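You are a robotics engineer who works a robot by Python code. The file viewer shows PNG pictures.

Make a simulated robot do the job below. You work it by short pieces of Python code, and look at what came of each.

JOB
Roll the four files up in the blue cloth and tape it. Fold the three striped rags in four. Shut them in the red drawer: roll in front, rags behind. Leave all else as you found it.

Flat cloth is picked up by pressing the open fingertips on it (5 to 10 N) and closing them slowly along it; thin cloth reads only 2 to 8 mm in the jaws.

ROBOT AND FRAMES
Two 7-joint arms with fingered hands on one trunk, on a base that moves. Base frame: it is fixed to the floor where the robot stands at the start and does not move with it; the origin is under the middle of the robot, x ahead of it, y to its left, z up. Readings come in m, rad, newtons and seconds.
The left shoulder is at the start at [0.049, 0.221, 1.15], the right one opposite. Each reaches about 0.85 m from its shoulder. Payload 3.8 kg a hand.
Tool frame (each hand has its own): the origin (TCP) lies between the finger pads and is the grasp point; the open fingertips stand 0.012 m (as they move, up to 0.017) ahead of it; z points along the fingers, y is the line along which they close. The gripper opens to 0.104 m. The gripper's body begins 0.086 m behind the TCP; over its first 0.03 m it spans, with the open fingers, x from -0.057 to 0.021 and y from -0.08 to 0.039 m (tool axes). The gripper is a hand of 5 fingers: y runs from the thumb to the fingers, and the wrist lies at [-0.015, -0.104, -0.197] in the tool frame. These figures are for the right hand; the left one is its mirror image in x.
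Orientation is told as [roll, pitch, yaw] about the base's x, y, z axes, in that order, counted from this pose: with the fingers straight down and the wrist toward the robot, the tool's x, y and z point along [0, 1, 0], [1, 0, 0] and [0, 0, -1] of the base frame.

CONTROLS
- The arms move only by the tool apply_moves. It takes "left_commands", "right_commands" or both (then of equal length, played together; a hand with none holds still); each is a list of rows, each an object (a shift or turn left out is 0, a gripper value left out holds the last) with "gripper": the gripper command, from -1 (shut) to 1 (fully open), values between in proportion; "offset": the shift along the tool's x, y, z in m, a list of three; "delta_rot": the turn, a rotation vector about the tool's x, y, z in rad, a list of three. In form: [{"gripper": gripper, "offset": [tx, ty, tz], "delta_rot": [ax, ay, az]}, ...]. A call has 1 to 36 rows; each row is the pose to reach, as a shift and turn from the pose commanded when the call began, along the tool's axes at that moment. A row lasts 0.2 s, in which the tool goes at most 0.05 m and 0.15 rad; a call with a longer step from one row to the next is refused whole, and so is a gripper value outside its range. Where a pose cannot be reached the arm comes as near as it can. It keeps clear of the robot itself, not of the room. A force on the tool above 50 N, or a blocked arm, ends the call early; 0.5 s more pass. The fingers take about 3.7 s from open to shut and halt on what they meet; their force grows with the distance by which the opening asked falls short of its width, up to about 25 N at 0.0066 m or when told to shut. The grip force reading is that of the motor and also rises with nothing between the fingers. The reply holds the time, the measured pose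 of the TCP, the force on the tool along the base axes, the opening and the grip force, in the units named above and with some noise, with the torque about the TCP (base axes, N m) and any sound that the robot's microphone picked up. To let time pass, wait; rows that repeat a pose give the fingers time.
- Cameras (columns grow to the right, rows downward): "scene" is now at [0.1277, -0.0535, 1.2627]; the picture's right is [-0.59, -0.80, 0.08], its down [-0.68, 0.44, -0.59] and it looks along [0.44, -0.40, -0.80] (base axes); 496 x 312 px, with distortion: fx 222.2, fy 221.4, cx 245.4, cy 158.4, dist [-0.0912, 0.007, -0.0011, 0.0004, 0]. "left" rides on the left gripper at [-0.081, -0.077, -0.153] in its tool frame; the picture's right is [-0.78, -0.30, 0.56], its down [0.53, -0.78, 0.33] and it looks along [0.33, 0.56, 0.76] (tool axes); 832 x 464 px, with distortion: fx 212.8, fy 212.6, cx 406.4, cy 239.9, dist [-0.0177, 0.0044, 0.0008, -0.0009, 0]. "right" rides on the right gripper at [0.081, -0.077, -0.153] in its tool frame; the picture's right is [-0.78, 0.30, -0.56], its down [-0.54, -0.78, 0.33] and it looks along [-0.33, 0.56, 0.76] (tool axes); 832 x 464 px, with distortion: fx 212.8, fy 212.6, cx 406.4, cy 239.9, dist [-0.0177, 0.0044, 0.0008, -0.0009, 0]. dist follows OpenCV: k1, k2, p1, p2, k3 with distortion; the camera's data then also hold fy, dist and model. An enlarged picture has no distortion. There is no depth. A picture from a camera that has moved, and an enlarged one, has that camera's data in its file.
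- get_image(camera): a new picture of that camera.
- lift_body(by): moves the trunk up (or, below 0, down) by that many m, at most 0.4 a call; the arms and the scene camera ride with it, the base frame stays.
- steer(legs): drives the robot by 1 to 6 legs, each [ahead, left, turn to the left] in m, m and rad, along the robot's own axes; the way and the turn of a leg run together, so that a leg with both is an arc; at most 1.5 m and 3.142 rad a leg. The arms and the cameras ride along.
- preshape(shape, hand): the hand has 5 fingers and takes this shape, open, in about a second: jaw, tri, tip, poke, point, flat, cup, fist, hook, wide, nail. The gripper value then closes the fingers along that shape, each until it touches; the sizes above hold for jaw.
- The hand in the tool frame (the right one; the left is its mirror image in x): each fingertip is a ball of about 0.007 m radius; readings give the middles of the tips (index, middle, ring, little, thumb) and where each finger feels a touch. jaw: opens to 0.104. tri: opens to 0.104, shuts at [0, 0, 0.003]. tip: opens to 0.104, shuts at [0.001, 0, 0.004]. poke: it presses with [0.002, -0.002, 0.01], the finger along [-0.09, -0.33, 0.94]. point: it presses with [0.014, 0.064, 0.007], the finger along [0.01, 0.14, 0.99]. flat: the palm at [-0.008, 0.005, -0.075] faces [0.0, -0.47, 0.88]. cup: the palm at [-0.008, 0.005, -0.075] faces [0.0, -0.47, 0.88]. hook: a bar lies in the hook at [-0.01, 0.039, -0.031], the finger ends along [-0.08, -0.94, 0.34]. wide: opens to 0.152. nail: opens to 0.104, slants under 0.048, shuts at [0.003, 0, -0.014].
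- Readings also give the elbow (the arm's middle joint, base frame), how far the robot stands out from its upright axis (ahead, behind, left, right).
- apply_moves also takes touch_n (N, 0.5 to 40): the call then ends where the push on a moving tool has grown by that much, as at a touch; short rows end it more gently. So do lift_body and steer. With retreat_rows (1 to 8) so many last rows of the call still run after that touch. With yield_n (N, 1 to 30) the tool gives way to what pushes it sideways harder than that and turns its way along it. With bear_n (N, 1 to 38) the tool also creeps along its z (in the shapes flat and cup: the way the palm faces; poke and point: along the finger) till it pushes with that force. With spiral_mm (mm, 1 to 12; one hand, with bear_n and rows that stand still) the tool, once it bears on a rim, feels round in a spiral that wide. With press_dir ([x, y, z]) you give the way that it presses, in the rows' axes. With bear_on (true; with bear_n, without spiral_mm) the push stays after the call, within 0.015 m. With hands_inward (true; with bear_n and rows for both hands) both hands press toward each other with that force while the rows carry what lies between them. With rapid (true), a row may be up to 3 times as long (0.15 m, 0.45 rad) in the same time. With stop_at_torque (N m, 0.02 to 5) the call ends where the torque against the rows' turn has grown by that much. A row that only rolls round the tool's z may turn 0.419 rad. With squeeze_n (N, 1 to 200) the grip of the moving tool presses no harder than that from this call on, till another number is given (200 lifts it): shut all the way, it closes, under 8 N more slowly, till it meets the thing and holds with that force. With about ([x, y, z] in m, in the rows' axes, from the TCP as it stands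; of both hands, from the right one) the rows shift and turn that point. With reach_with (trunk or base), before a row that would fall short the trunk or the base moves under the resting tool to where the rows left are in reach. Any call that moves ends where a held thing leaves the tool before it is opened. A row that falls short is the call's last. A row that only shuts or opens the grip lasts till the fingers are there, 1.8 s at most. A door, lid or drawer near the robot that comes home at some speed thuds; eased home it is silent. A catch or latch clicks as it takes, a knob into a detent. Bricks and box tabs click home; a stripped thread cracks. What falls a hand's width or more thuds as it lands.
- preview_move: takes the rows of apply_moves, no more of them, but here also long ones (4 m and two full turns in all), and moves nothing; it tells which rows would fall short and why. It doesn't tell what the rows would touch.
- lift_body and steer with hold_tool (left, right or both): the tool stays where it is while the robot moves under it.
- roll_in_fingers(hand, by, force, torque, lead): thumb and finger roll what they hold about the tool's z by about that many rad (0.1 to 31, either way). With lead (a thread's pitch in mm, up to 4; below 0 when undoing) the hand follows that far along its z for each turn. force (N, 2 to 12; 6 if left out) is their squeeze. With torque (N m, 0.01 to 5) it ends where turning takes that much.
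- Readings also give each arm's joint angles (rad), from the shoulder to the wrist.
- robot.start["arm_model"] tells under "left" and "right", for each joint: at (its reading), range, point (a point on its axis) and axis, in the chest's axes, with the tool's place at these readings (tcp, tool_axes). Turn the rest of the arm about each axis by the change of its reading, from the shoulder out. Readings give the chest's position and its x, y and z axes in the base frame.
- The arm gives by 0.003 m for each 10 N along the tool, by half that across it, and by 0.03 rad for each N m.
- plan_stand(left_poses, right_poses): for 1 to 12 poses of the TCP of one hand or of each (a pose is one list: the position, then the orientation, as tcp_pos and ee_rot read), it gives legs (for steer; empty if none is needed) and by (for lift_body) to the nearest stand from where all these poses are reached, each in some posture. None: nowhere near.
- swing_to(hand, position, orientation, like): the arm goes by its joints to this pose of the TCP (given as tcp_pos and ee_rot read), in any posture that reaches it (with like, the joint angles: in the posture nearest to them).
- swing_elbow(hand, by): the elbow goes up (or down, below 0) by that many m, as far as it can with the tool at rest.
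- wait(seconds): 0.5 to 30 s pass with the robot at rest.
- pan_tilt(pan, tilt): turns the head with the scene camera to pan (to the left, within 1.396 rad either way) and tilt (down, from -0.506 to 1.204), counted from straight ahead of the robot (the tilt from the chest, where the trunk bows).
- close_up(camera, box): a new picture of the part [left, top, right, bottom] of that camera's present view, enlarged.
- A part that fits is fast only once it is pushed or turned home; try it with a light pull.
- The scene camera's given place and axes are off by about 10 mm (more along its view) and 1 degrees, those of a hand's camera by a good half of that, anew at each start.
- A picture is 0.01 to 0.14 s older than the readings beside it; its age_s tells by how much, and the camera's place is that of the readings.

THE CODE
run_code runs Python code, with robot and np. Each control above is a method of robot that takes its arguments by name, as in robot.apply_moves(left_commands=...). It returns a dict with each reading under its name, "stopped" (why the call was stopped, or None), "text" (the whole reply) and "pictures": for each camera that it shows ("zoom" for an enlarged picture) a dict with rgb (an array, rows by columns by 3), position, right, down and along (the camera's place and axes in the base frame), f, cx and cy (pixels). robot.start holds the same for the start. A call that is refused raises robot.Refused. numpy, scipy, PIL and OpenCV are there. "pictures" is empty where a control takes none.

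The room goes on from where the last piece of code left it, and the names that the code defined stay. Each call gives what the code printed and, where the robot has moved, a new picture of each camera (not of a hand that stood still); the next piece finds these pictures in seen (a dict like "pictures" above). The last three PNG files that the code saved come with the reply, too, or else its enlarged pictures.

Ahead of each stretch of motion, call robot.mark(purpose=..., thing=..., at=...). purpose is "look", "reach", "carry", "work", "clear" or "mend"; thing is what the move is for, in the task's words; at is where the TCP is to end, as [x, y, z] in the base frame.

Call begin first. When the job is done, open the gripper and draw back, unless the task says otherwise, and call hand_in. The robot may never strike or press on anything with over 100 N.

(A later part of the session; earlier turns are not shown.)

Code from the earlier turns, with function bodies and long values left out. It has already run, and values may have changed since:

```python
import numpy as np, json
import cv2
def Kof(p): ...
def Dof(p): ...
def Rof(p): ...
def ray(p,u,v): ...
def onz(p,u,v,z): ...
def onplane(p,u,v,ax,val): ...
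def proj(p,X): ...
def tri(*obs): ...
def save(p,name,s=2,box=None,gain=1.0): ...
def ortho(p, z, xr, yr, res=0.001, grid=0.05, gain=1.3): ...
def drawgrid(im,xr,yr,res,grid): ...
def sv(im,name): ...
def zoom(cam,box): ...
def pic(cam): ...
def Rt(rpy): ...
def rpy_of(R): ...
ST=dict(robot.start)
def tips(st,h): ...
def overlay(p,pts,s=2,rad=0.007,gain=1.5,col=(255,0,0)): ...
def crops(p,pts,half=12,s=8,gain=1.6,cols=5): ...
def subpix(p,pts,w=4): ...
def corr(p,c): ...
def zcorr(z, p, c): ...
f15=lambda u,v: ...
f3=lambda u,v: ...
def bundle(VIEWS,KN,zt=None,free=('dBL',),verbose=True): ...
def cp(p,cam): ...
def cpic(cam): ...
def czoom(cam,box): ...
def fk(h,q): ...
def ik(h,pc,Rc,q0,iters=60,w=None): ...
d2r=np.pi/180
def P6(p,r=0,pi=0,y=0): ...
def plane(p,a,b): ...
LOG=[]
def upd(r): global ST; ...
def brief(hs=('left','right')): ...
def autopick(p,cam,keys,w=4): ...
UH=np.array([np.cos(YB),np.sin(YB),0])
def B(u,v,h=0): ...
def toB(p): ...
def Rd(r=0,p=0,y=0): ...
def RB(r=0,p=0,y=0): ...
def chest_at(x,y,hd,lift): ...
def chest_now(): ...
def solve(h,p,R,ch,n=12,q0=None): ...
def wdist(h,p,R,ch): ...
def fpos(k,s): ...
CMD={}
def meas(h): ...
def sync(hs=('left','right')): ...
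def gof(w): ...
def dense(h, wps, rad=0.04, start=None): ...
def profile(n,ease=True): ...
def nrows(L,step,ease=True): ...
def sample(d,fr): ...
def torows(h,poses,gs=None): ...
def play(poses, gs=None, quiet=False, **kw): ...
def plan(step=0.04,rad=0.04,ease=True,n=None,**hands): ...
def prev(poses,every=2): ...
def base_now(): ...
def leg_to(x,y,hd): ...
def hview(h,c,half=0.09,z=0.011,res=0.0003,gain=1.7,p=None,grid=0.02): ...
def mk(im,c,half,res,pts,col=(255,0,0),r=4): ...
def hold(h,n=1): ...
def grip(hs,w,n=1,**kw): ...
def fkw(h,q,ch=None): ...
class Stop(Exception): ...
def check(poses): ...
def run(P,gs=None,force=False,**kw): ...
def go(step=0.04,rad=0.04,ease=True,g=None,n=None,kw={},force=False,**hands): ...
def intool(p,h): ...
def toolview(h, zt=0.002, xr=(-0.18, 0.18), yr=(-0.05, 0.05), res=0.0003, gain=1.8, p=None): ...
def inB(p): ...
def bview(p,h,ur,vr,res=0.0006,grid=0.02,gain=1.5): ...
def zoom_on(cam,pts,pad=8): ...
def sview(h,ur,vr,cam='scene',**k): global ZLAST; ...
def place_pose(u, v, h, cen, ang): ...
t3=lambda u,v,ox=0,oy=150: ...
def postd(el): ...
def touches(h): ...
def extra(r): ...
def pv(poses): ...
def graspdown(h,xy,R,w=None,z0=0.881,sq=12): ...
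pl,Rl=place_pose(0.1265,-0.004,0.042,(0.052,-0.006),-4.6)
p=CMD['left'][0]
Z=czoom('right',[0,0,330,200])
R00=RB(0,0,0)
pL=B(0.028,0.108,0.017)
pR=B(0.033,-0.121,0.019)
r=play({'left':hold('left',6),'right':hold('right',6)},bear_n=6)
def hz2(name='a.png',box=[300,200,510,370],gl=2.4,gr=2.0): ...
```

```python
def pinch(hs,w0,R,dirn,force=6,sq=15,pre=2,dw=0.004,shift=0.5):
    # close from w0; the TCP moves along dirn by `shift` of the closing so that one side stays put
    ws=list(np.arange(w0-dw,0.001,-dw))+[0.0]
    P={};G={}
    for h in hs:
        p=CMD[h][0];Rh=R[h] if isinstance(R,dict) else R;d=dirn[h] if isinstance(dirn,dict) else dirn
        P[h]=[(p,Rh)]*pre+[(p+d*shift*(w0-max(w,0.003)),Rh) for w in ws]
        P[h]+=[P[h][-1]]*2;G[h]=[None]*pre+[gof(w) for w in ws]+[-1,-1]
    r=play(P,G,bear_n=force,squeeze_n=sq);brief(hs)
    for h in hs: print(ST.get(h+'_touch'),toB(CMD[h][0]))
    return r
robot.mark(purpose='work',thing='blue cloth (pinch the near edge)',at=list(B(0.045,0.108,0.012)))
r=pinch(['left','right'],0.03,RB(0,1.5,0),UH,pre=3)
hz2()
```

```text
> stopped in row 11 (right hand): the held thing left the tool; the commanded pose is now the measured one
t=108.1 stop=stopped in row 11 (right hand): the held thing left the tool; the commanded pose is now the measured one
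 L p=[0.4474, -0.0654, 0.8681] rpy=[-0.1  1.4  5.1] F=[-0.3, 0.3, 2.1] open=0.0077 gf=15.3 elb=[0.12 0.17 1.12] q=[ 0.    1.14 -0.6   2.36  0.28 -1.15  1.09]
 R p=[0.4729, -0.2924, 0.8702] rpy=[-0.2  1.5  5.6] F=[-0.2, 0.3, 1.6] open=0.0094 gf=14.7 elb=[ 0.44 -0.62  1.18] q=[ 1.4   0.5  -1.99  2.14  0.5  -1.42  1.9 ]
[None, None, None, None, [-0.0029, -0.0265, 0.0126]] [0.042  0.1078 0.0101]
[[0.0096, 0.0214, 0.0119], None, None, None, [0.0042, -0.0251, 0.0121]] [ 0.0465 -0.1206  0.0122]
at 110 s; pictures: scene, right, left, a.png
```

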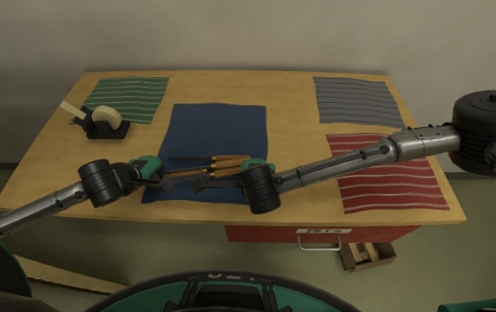

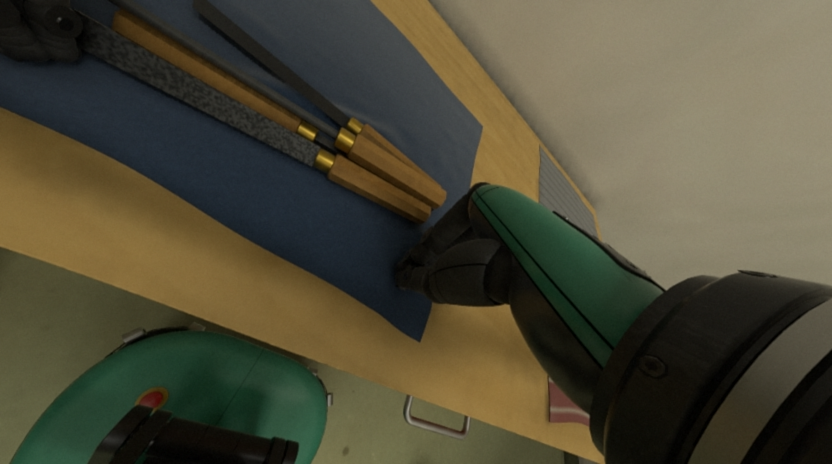

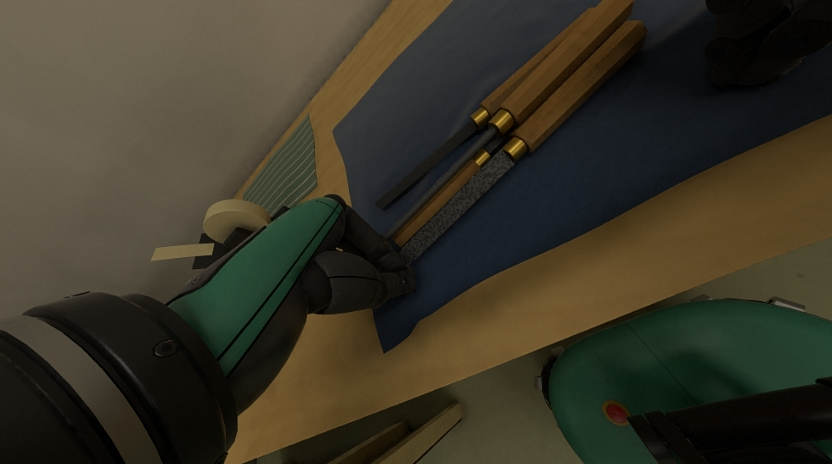

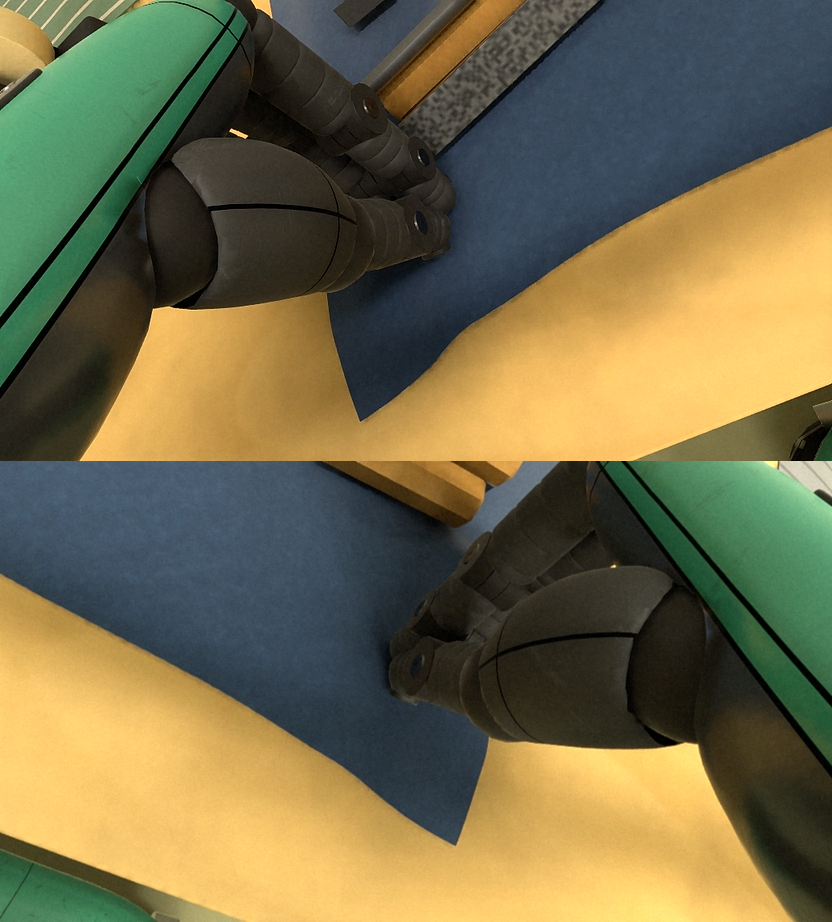

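```python
print(r['text'])
def upd(r):
    for k in('left_touch','right_touch'): ST[k]=None
    for k,v in r.items():
        if k not in('pictures','text'): ST[k]=v
    LOG.append({k:v for k,v in r.items() if k!='pictures'})
    return r
sv(np.hstack([bview(cpic('left'),0.004,(-0.04,0.42),(-0.2,0.2),res=0.0006,gain=2.2),bview(cpic('right'),0.004,(-0.04,0.42),(-0.2,0.2),res=0.0006,gain=1.8)]),'b.png')
sv(sview(0.004,(-0.04,0.42),(-0.22,0.22),res=0.0005,gain=2),'a.png')
Z=czoom('left',[330,0,700,280]);save(Z,'c.png',1.5,gain=2.5)
```

```text
time_s: 108.1
left_tcp_pos: [0.4474, -0.0654, 0.8681]
left_ee_rot: [-0.002, 0.024, 0.089]
left_contact_force: [-0.3, 0.3, 2.1]
left_ft_torque: [-0.03, -0.03, 0.02]
left_opening: 0.0077
left_grasp_force: 15.3
left_shape: jaw
left_fingertips: [[-0.0058, 0.008, 0.0029], [0.0114, 0.0071, 0.0021], [0.0285, 0.0076, -0.0005], [0.0431, 0.0092, -0.0124], [-0.0002, -0.0005, -0.0011]]
left_joint angles: [0.005, 1.141, -0.595, 2.361, 0.279, -1.148, 1.086]
left_elbow: [0.1182, 0.1719, 1.116]
right_tcp_pos: [0.4729, -0.2924, 0.8702]
right_ee_rot: [-0.003, 0.026, 0.098]
right_contact_force: [-0.2, 0.3, 1.6]
right_ft_torque: [0.03, 0.01, 0.02]
right_opening: 0.0094
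right_grasp_force: 14.7
right_shape: jaw
right_fingertips: [[0.0061, 0.0094, 0.0025], [-0.0116, 0.0083, 0.0025], [-0.0282, 0.0089, 0.0003], [-0.043, 0.0093, -0.0123], [-0.0007, -0.0008, -0.001]]
right_joint angles: [1.403, 0.503, -1.988, 2.143, 0.497, -1.419, 1.897]
right_elbow: [0.435, -0.619, 1.185]
left joints allow a turn about the tool's z of: [4.189, -1.047]
right joints allow a turn about the tool's z of: [1.396, -1.222]
trunk travel left (down, up): [-0.326, 0.13]
robot x, y, heading: [0.1193, -0.3104, 0.091]
stands out: [0.4, 0.37, 0.56, 0.4]
chest position: [0.1038, -0.3109, 1.2556]
chest axes: [[0.9945, 0.0939, -0.0459], [-0.094, 0.9956, -0.0001], [0.0457, 0.0045, 0.9989]]
head pan, tilt: [-0.002, 0.901]
stopped in row 11 (right hand): the held thing left the tool; the commanded pose is now the measured one
at 110 s; pictures: b.png, a.png, c.png
```

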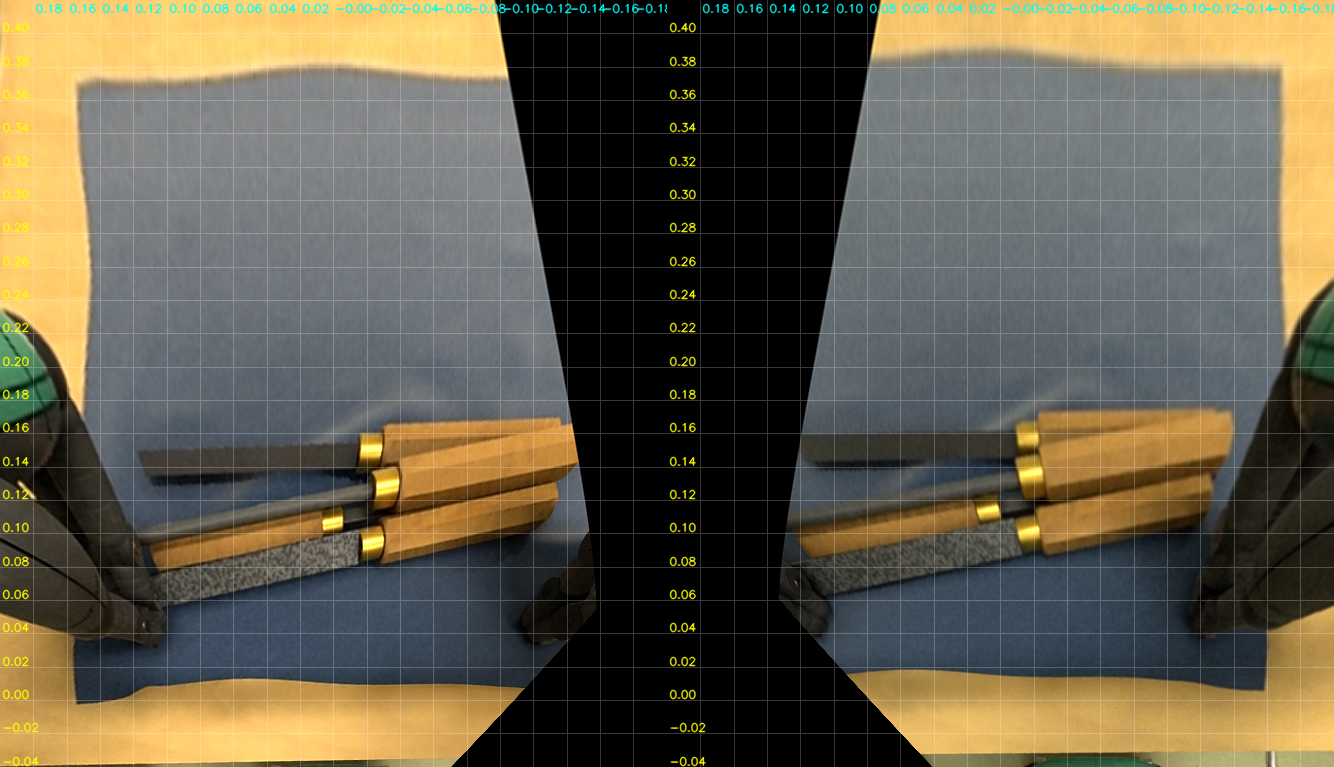

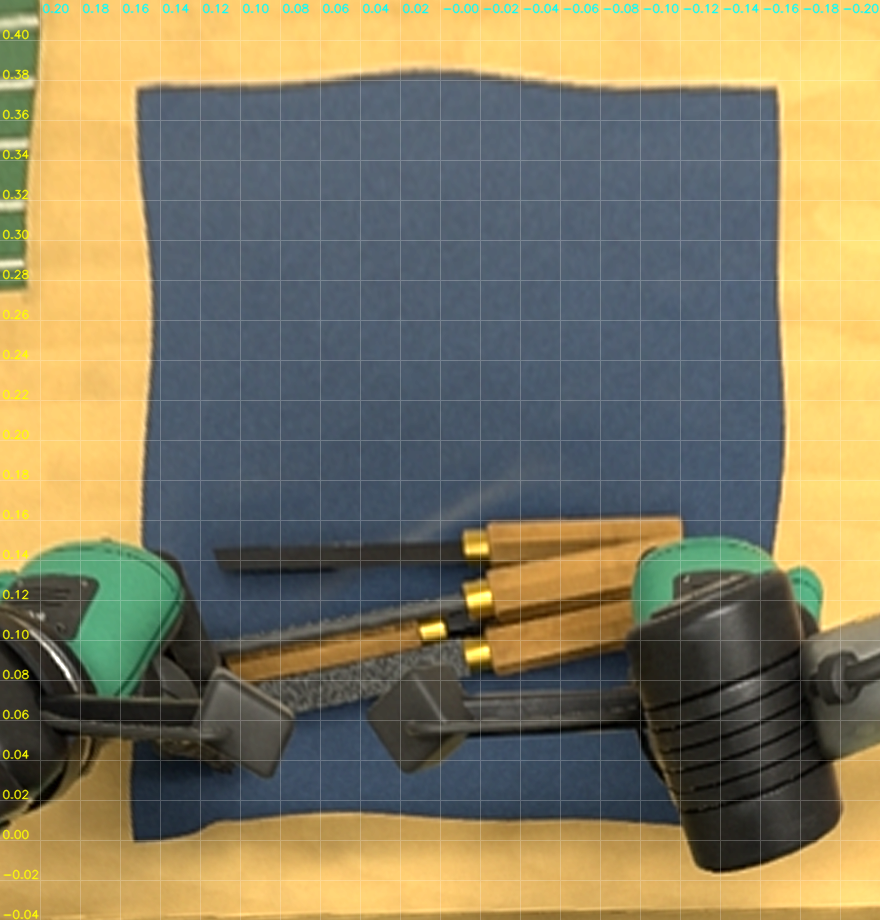

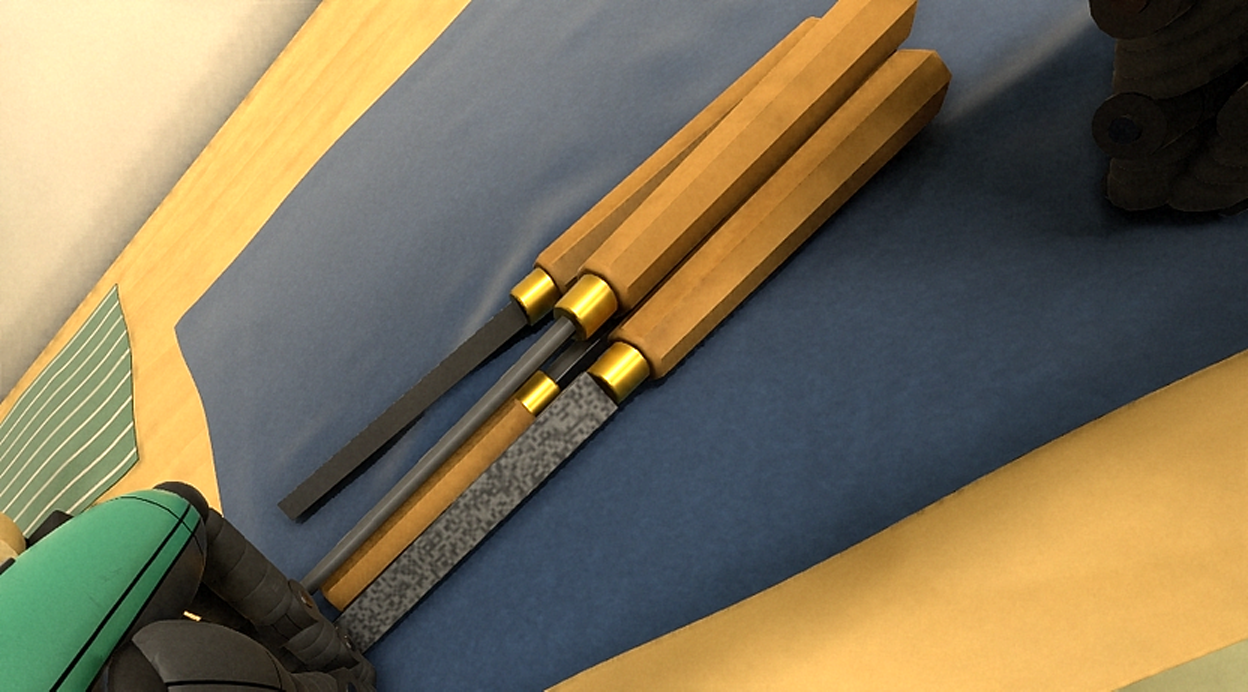

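```python
a=czoom('left',[370,240,450,320]);b=czoom('right',[370,240,450,320])
g=lambda z,k:(255*np.clip(z['rgb']/255.*k,0,1)**0.7).astype(np.uint8)
sv(np.vstack([g(a,3),g(b,3)]),'a.png')
a=czoom('left',[660,0,832,120]);b=czoom('right',[0,0,160,100])
sv(np.vstack([g(a,3),g(b,3)]),'b.png')
for l in LOG[-2:]: print(l['left_fingertips'],l['right_fingertips'])
```

```text
[[-0.0054, 0.0221, 0.0044], [0.0112, 0.0216, 0.0034], [0.0285, 0.0227, 0.0002], [0.0425, 0.0248, -0.0126], [0.0009, -0.0224, 0.0037]] [[0.0062, 0.0209, 0.0042], [-0.0116, 0.0223, 0.0045], [-0.028, 0.0166, 0.0007], [-0.0427, 0.0194, -0.0118], [0.0001, -0.0215, 0.0029]]
[[-0.0058, 0.008, 0.0029], [0.0114, 0.0071, 0.0021], [0.0285, 0.0076, -0.0005], [0.0431, 0.0092, -0.0124], [-0.0002, -0.0005, -0.0011]] [[0.0061, 0.0094, 0.0025], [-0.0116, 0.0083, 0.0025], [-0.0282, 0.0089, 0.0003], [-0.043, 0.0093, -0.0123], [-0.0007, -0.0008, -0.001]]
at 110 s; pictures: a.png, b.png
```

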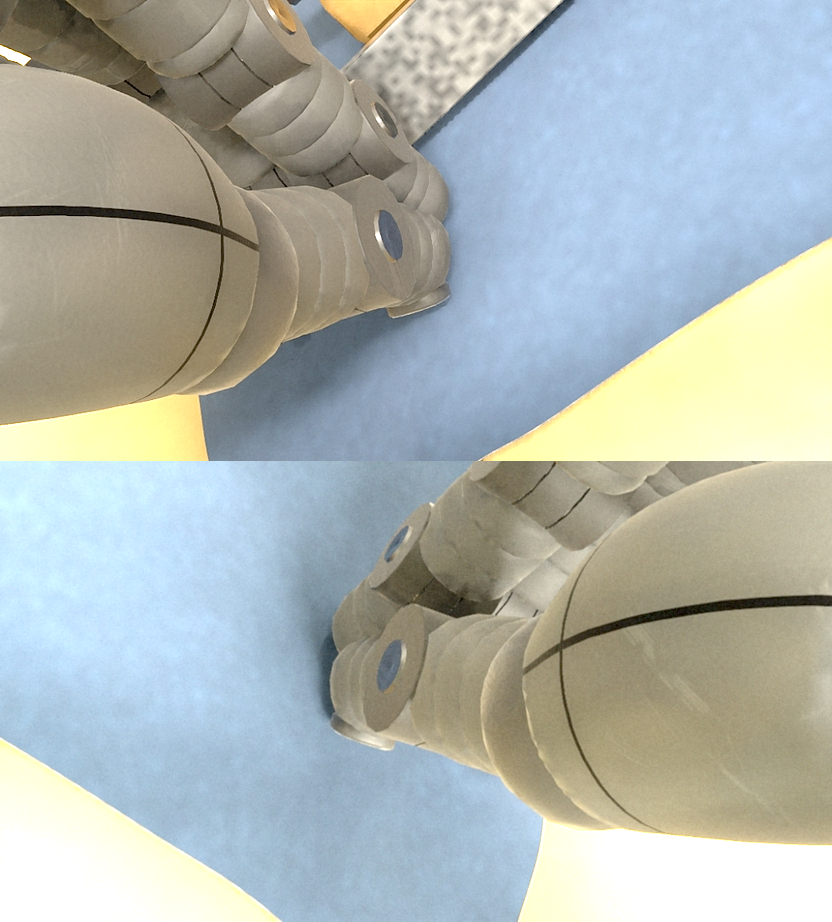

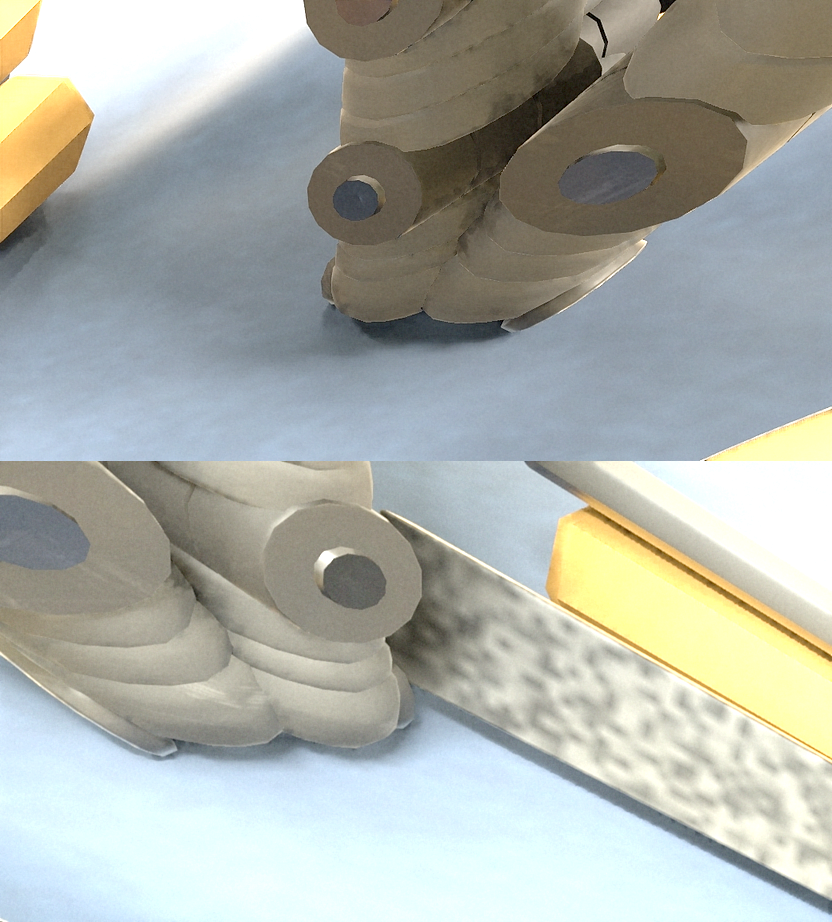

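```python
robot.mark(purpose='mend',thing='files (splayed)',at=list(B(0.13,0.035,0.016)))
pL=CMD['left'][0];pR=CMD['right'][0]
P=plan(n=20,left=[(pL+[0,0,0.015]-UH*0.006,R00),(pL+[0,0,0.045],R00),(B(0.113,0.035,0.055),RB(0,0,-1))],right=[(pR+[0,0,0.04],R00),(B(0.05,-0.2,0.06),R00)],rad=0.015)
run(P,{'left':[gof(0.008)]*2+[gof(0.098)]*18,'right':[gof(0.012)]*2+[gof(0.042)]*18});brief()
sv(np.vstack([bview(cpic('left'),0.012,(0.0,0.2),(-0.18,0.18),res=0.0003,gain=2.2)]),'a.png');print([toB(t) for t in tips(ST,'left')])
Z=czoom('right',[0,0,400,220]);save(Z,'b.png',1.5,gain=2)
```

```text
t=113.9 stop=None
 L p=[0.5248, -0.1316, 0.9124] rpy=[ 0.  -0.3  4. ] F=[0.0, 0.0, -0.1] open=0.0959 gf=0.1 elb=[0.19 0.11 1.05] q=[ 0.36  0.77 -0.72  2.22  0.29 -1.42  0.91]
 R p=[0.4842, -0.3708, 0.918] rpy=[-0.2  0.1  5.6] F=[0.1, 0.0, -0.3] open=0.0411 gf=0.0 elb=[ 0.4  -0.71  1.22] q=[ 1.54  0.84 -2.01  2.37  0.5  -1.36  1.78]
[array([0.1692, 0.0273, 0.0511]), array([0.1688, 0.0442, 0.0505]), array([0.1698, 0.0619, 0.0551]), array([0.1661, 0.0763, 0.0709]), array([0.0556, 0.036 , 0.0516])]
at 114 s; pictures: scene, right, left, a.png, b.png
```

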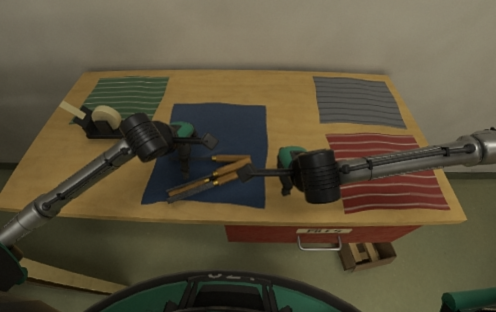

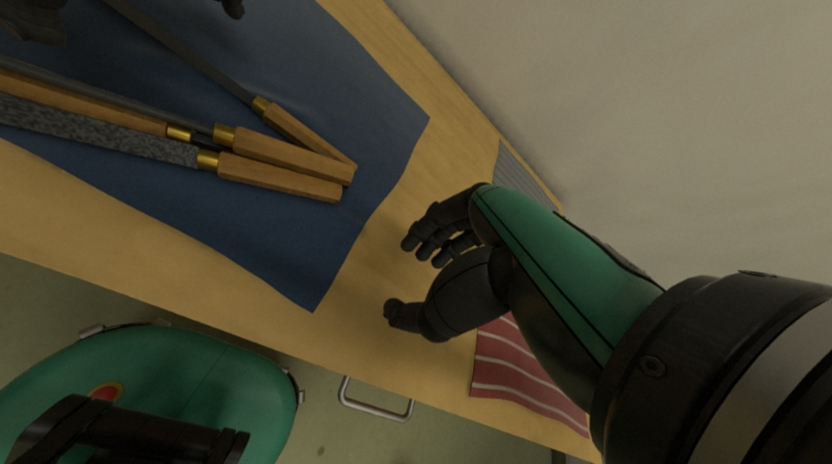

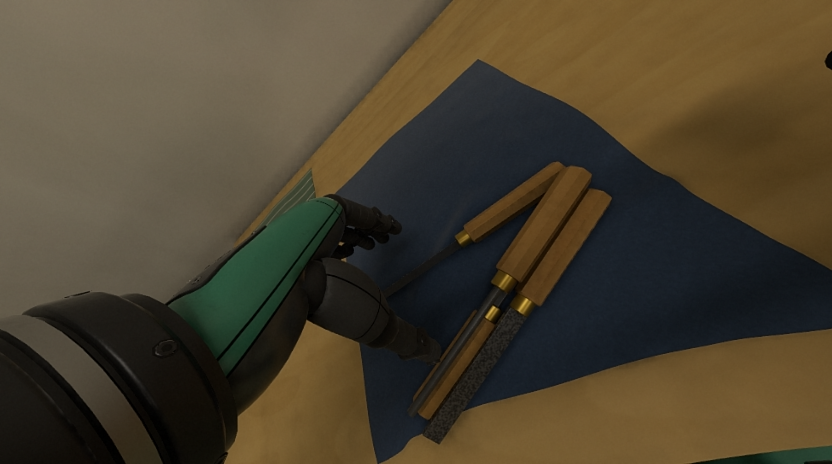

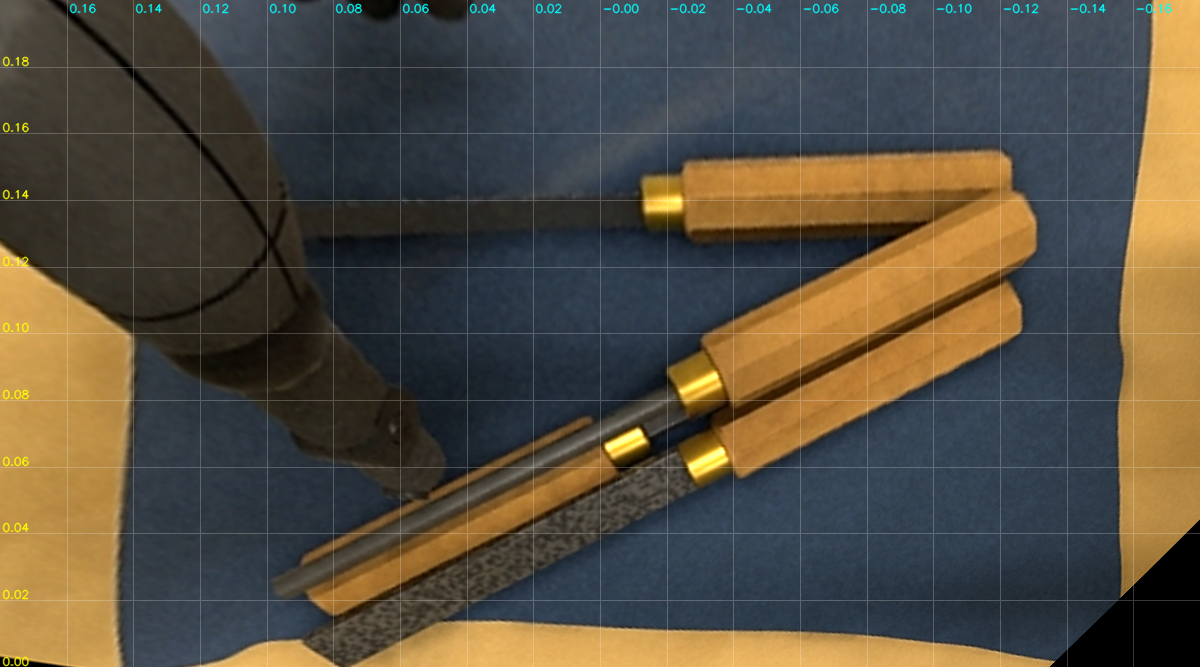

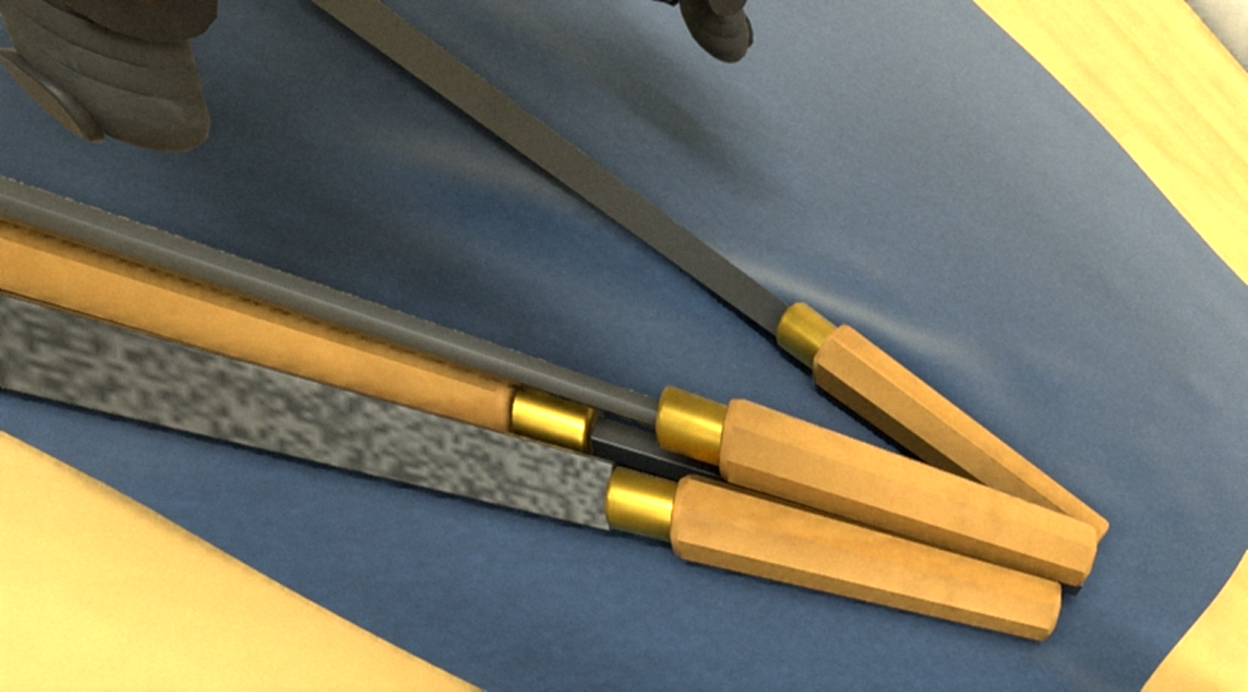

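```python
a=bview(cpic('left'),0.012,(-0.04,0.18),(-0.18,0.18),res=0.0005,gain=2.2)
r=upd(robot.wait(seconds=0.5));extra(r)
b=bview(cpic('left'),0.012,(-0.04,0.18),(-0.18,0.18),res=0.0005,gain=2.2)
sv(np.vstack([np.hstack([a,b]),np.hstack([cv2.absdiff(a,b)*3,b])]),'a.png');print(ST['time_s'])
```

```text
> left_mean force: [-0.07, 0.13, -0.05]
  > right_mean force: [0.1, 0.02, -0.24]
114.4
at 115 s; pictures: scene, a.png
```

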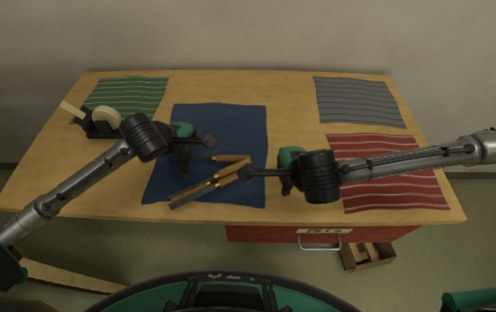

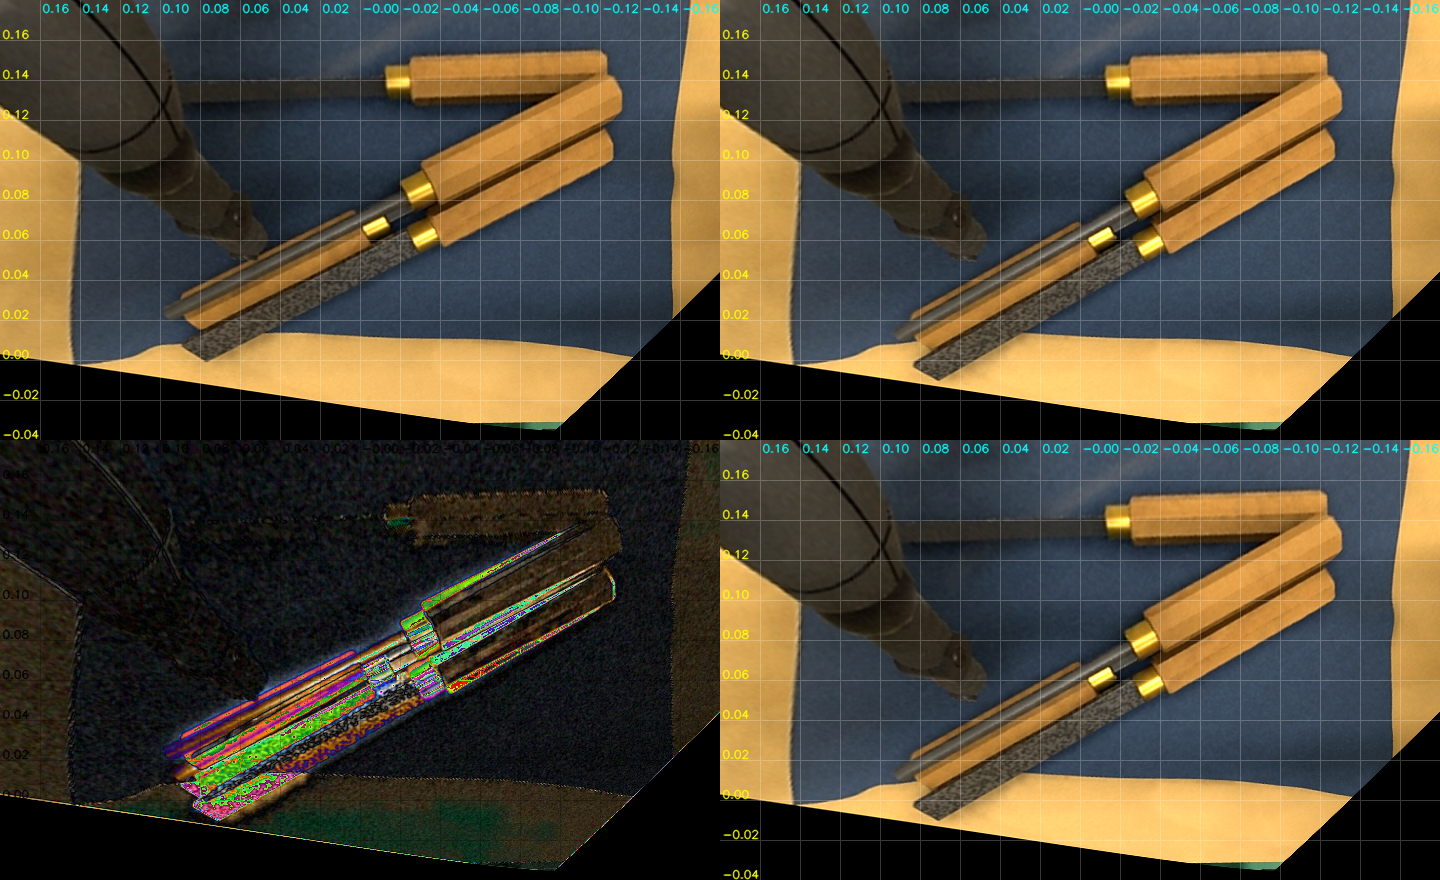

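```python
PIV=np.array([0.1265,-0.122])
def Apose(ang,h,s=0.07,pit=22):
    a=ang*d2r;c=PIV+s*np.array([-np.sin(a),np.cos(a)]);R=RB(0,pit,ang+4)
    return B(c[0],c[1],h)-R@np.array([0,0,0.003])*[1,1,0],R
p,R=Apose(41,0.058)
robot.mark(purpose='mend',thing='files (stack creeps; take the top one off)',at=list(Apose(44,0.029)[0]))
go(step=0.043,right=[(p,R)],left=[(B(0.08,0.16,0.07),R00)],g={'right':0.036,'left':0.08})
La=cpic('left');Ra=cpic('right');brief()
sv(np.vstack([np.hstack([bview(La,h,(-0.06,0.18),(-0.16,0.14),res=0.0005,gain=2.2),bview(Ra,h,(-0.06,0.18),(-0.16,0.14),res=0.0005,gain=1.8)]) for h in(0.013,0.025)]),'a.png')
```

```text
t=118.6 stop=None
 L p=[0.4804, -0.0099, 0.9272] rpy=[-0.1  0.   5.1] F=[0.1, 0.1, -0.1] open=0.0806 gf=0.1 elb=[0.12 0.2  1.18] q=[-0.01  1.36 -0.36  2.35  0.58 -1.04  1.02]
 R p=[0.503, -0.2366, 0.9156] rpy=[-0.2 22.4 50.5] F=[0.0, -0.3, -0.4] open=0.0381 gf=0.1 elb=[ 0.45 -0.57  1.24] q=[ 1.6   0.34 -1.88  1.75  1.32 -1.06  0.7 ]
at 120 s; pictures: scene, right, left, a.png
```

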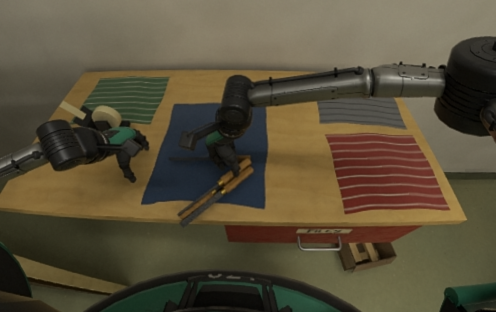

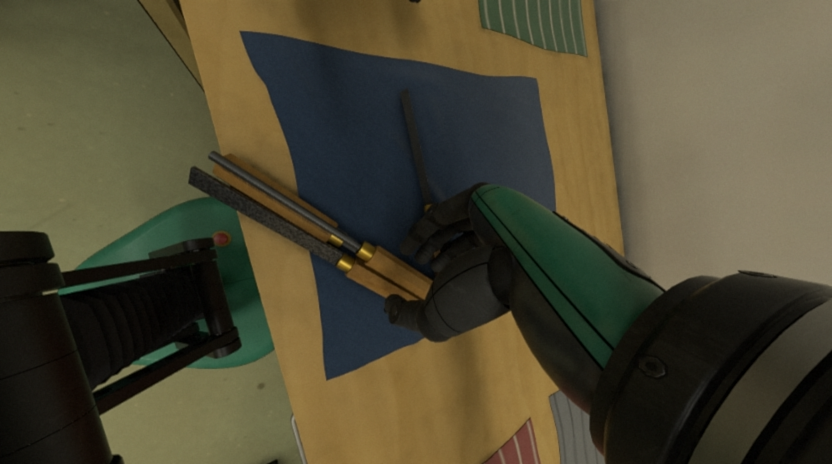

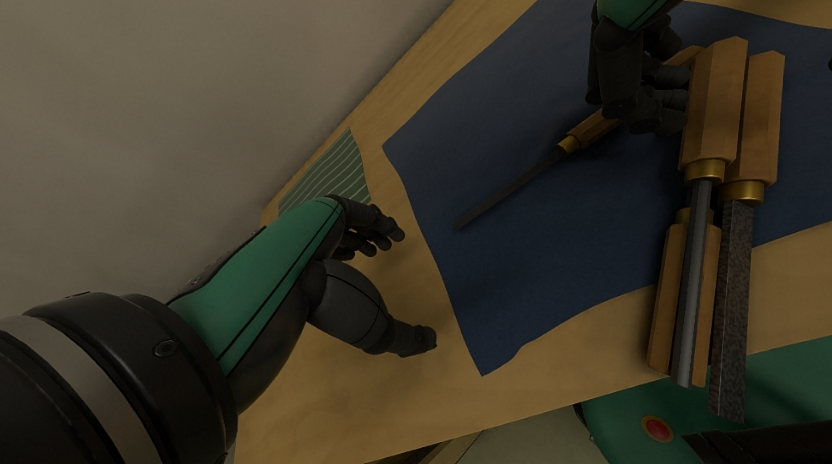

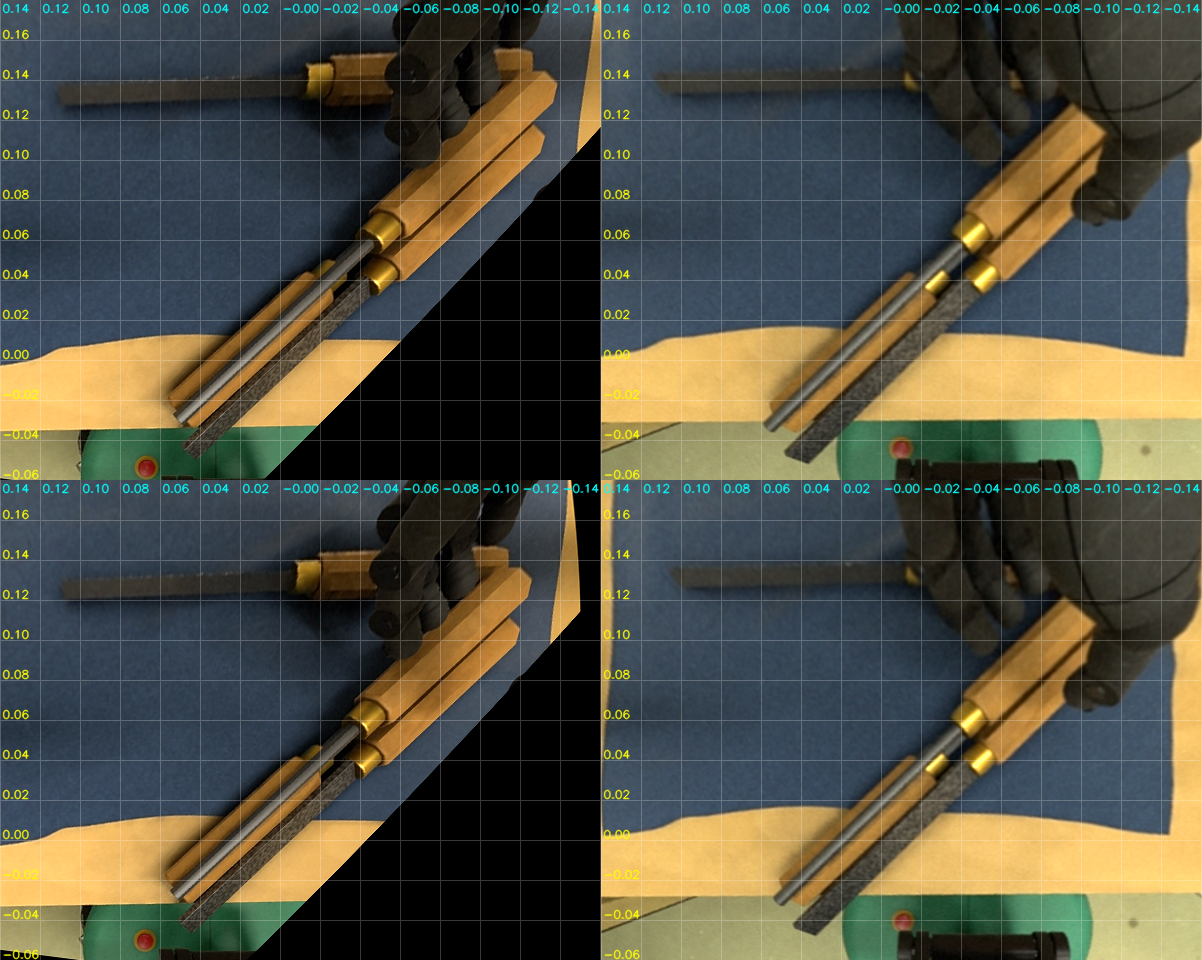

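```python
Rb=cpic('right');Lb=cpic('left')
a=bview(Ra,0.025,(-0.06,0.16),(-0.14,0.08),res=0.0004,gain=1.8);b=bview(Rb,0.025,(-0.06,0.16),(-0.14,0.08),res=0.0004,gain=1.8);c=bview(Lb,0.025,(-0.06,0.16),(-0.14,0.08),res=0.0004,gain=2.2)
sv(np.hstack([a,b,c]),'a.png')
print(robot.get_image(camera='scene').get('time_s'))
```

```text
None
at 120 s; pictures: a.png
```

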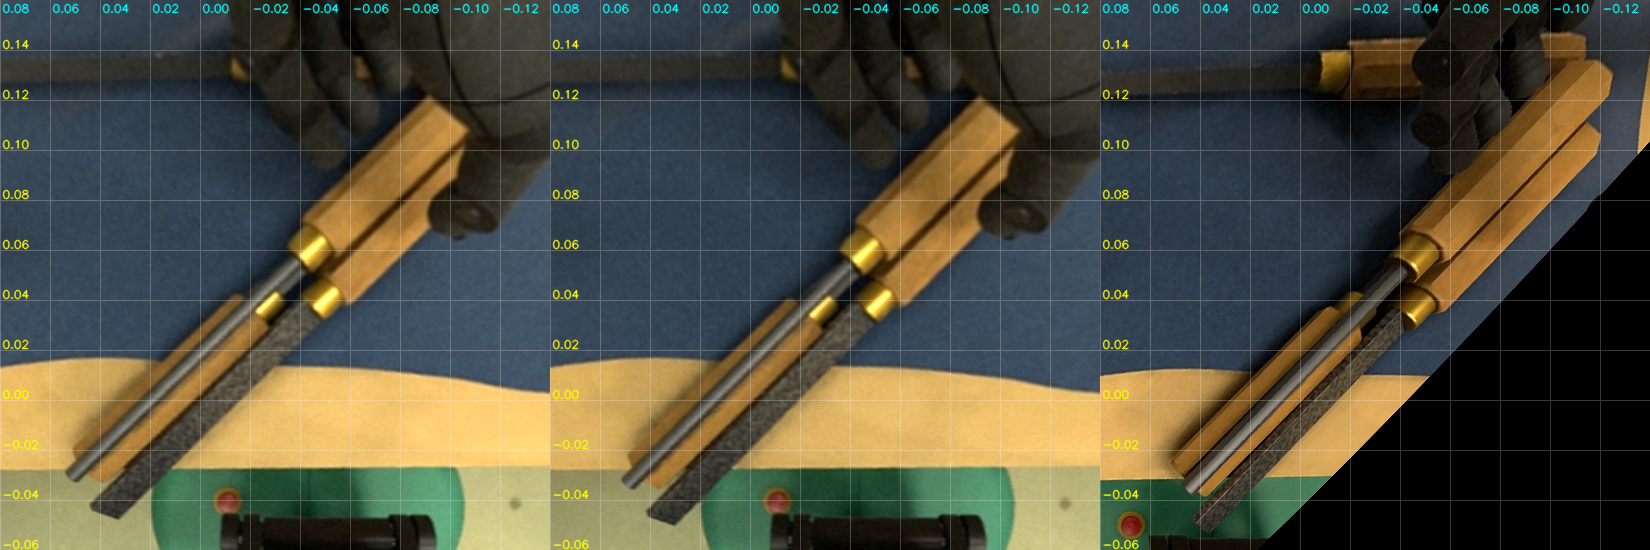

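```python
R=RB(0,22,49);c=np.array([0.084,-0.0705])
def Ap(h): return B(c[0],c[1],h)-R@np.array([0,0,0.003])*[1,1,0]
go(step=0.015,right=[(Ap(0.038),R)],ease=False)
r=go(step=0.004,right=[(Ap(0.0275),R)],ease=False,kw=dict(touch_n=1.5));brief(['right']);print(toB(CMD['right'][0]),ST.get('right_touch'))
p=CMD['right'][0]+([0,0,0.0007] if r['stopped'] else 0)
r=run({'right':[(p,R)]*4},{'right':[-1]*4},squeeze_n=10);brief(['right']);print(ST.get('right_touch'),ST['right_fingertips'])
Z=czoom('left',[560,0,832,220]);save(Z,'a.png',1.5,gain=2.6)
```

```text
> stopped in row 3 (right hand): the force on the tool changed by as much as was asked; the commanded pose now lies on the row's line, as far along as the tool got
t=123.0 stop=stopped in row 3 (right hand): the force on the tool changed by as much as was asked; the commanded pose now lies on the row's line, as far along as the tool got
 R p=[0.5069, -0.2377, 0.8856] rpy=[-0.1 22.4 54.5] F=[0.1, -0.1, -0.2] open=0.0382 gf=0.1 elb=[ 0.45 -0.57  1.23] q=[ 1.55  0.32 -1.92  1.69  1.3  -1.    0.61]
[ 0.0854 -0.0693  0.0276] None
  > left_mean force: [-0.02, -0.02, 0.01]
  > right_mean force: [0.02, 0.42, 1.74]
t=126.2 stop=None
 R p=[0.5063, -0.238, 0.8874] rpy=[-0.1 22.4 54.5] F=[0.1, 0.5, 1.8] open=0.0070 gf=5.0 elb=[ 0.45 -0.57  1.23] q=[ 1.56  0.33 -1.92  1.7   1.3  -1.    0.61]
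[None, [-0.0073, 0.0045, 0.0107], None, None, [-0.0042, -0.007, 0.0091]] [[0.0063, 0.0104, 0.0019], [-0.0107, 0.007, 0.0031], [-0.0284, 0.0046, 0.0004], [-0.0428, 0.0071, -0.0121], [0.0005, -0.0067, 0.0007]]
at 126 s; pictures: scene, right, a.png
```

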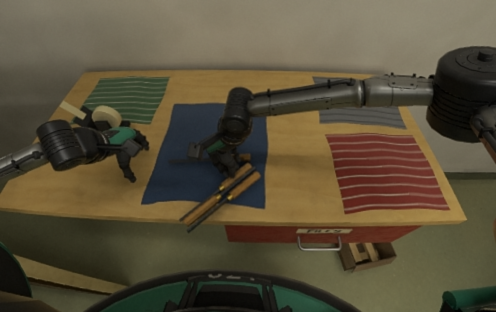

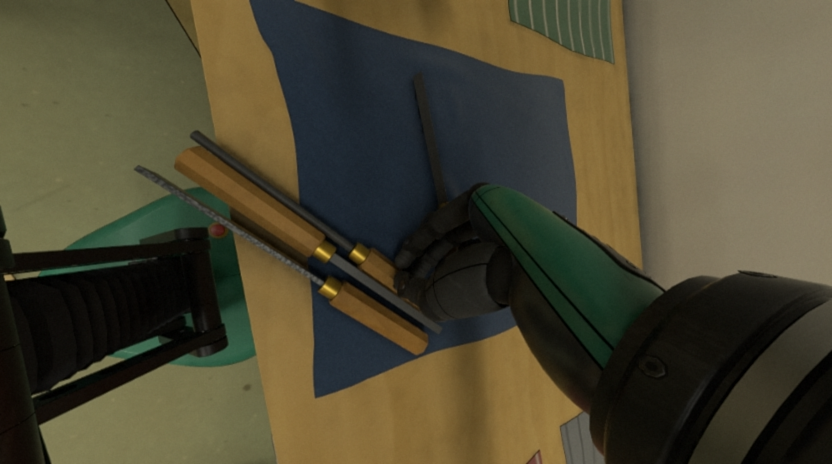

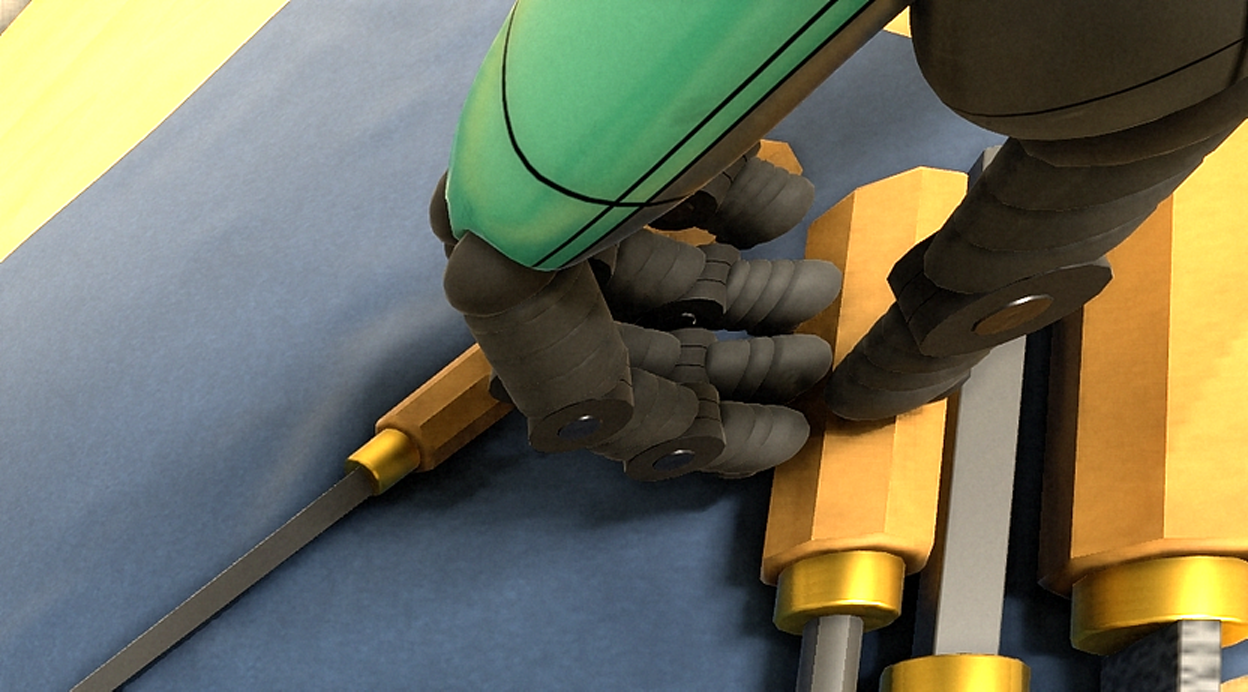

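```python
p=CMD['right'][0];Rg=RB(0,0,50)
P=plan(n=12,right=[(p+[0,0,0.02],R),(B(0.072,-0.078,0.055),Rg)],rad=0.01)
run(P,{'right':[gof(0.01)]+[gof(0.078)]*11});brief(['right'])
Rb=cpic('right');Lb=cpic('left')
b=bview(Rb,0.013,(-0.08,0.18),(-0.18,0.1),res=0.0004,gain=1.8);c_=bview(Lb,0.012,(-0.08,0.18),(-0.18,0.1),res=0.0004,gain=2.2)
sv(np.hstack([b,c_]),'a.png');print([toB(t) for t in tips(ST,'right')])
```

```text
t=129.0 stop=None
 R p=[0.4943, -0.2483, 0.9138] rpy=[-0.3 -0.1 55.4] F=[0.0, -0.1, -0.2] open=0.0782 gf=0.0 elb=[ 0.43 -0.65  1.22] q=[ 1.52  0.63 -1.92  2.08  0.76 -0.79  0.92]
[array([ 0.0966, -0.0398,  0.0513]), array([ 0.1095, -0.0507,  0.0523]), array([ 0.1221, -0.0613,  0.0561]), array([ 0.1328, -0.0708,  0.0699]), array([ 0.0415, -0.115 ,  0.0527])]
at 129 s; pictures: scene, right, a.png
```

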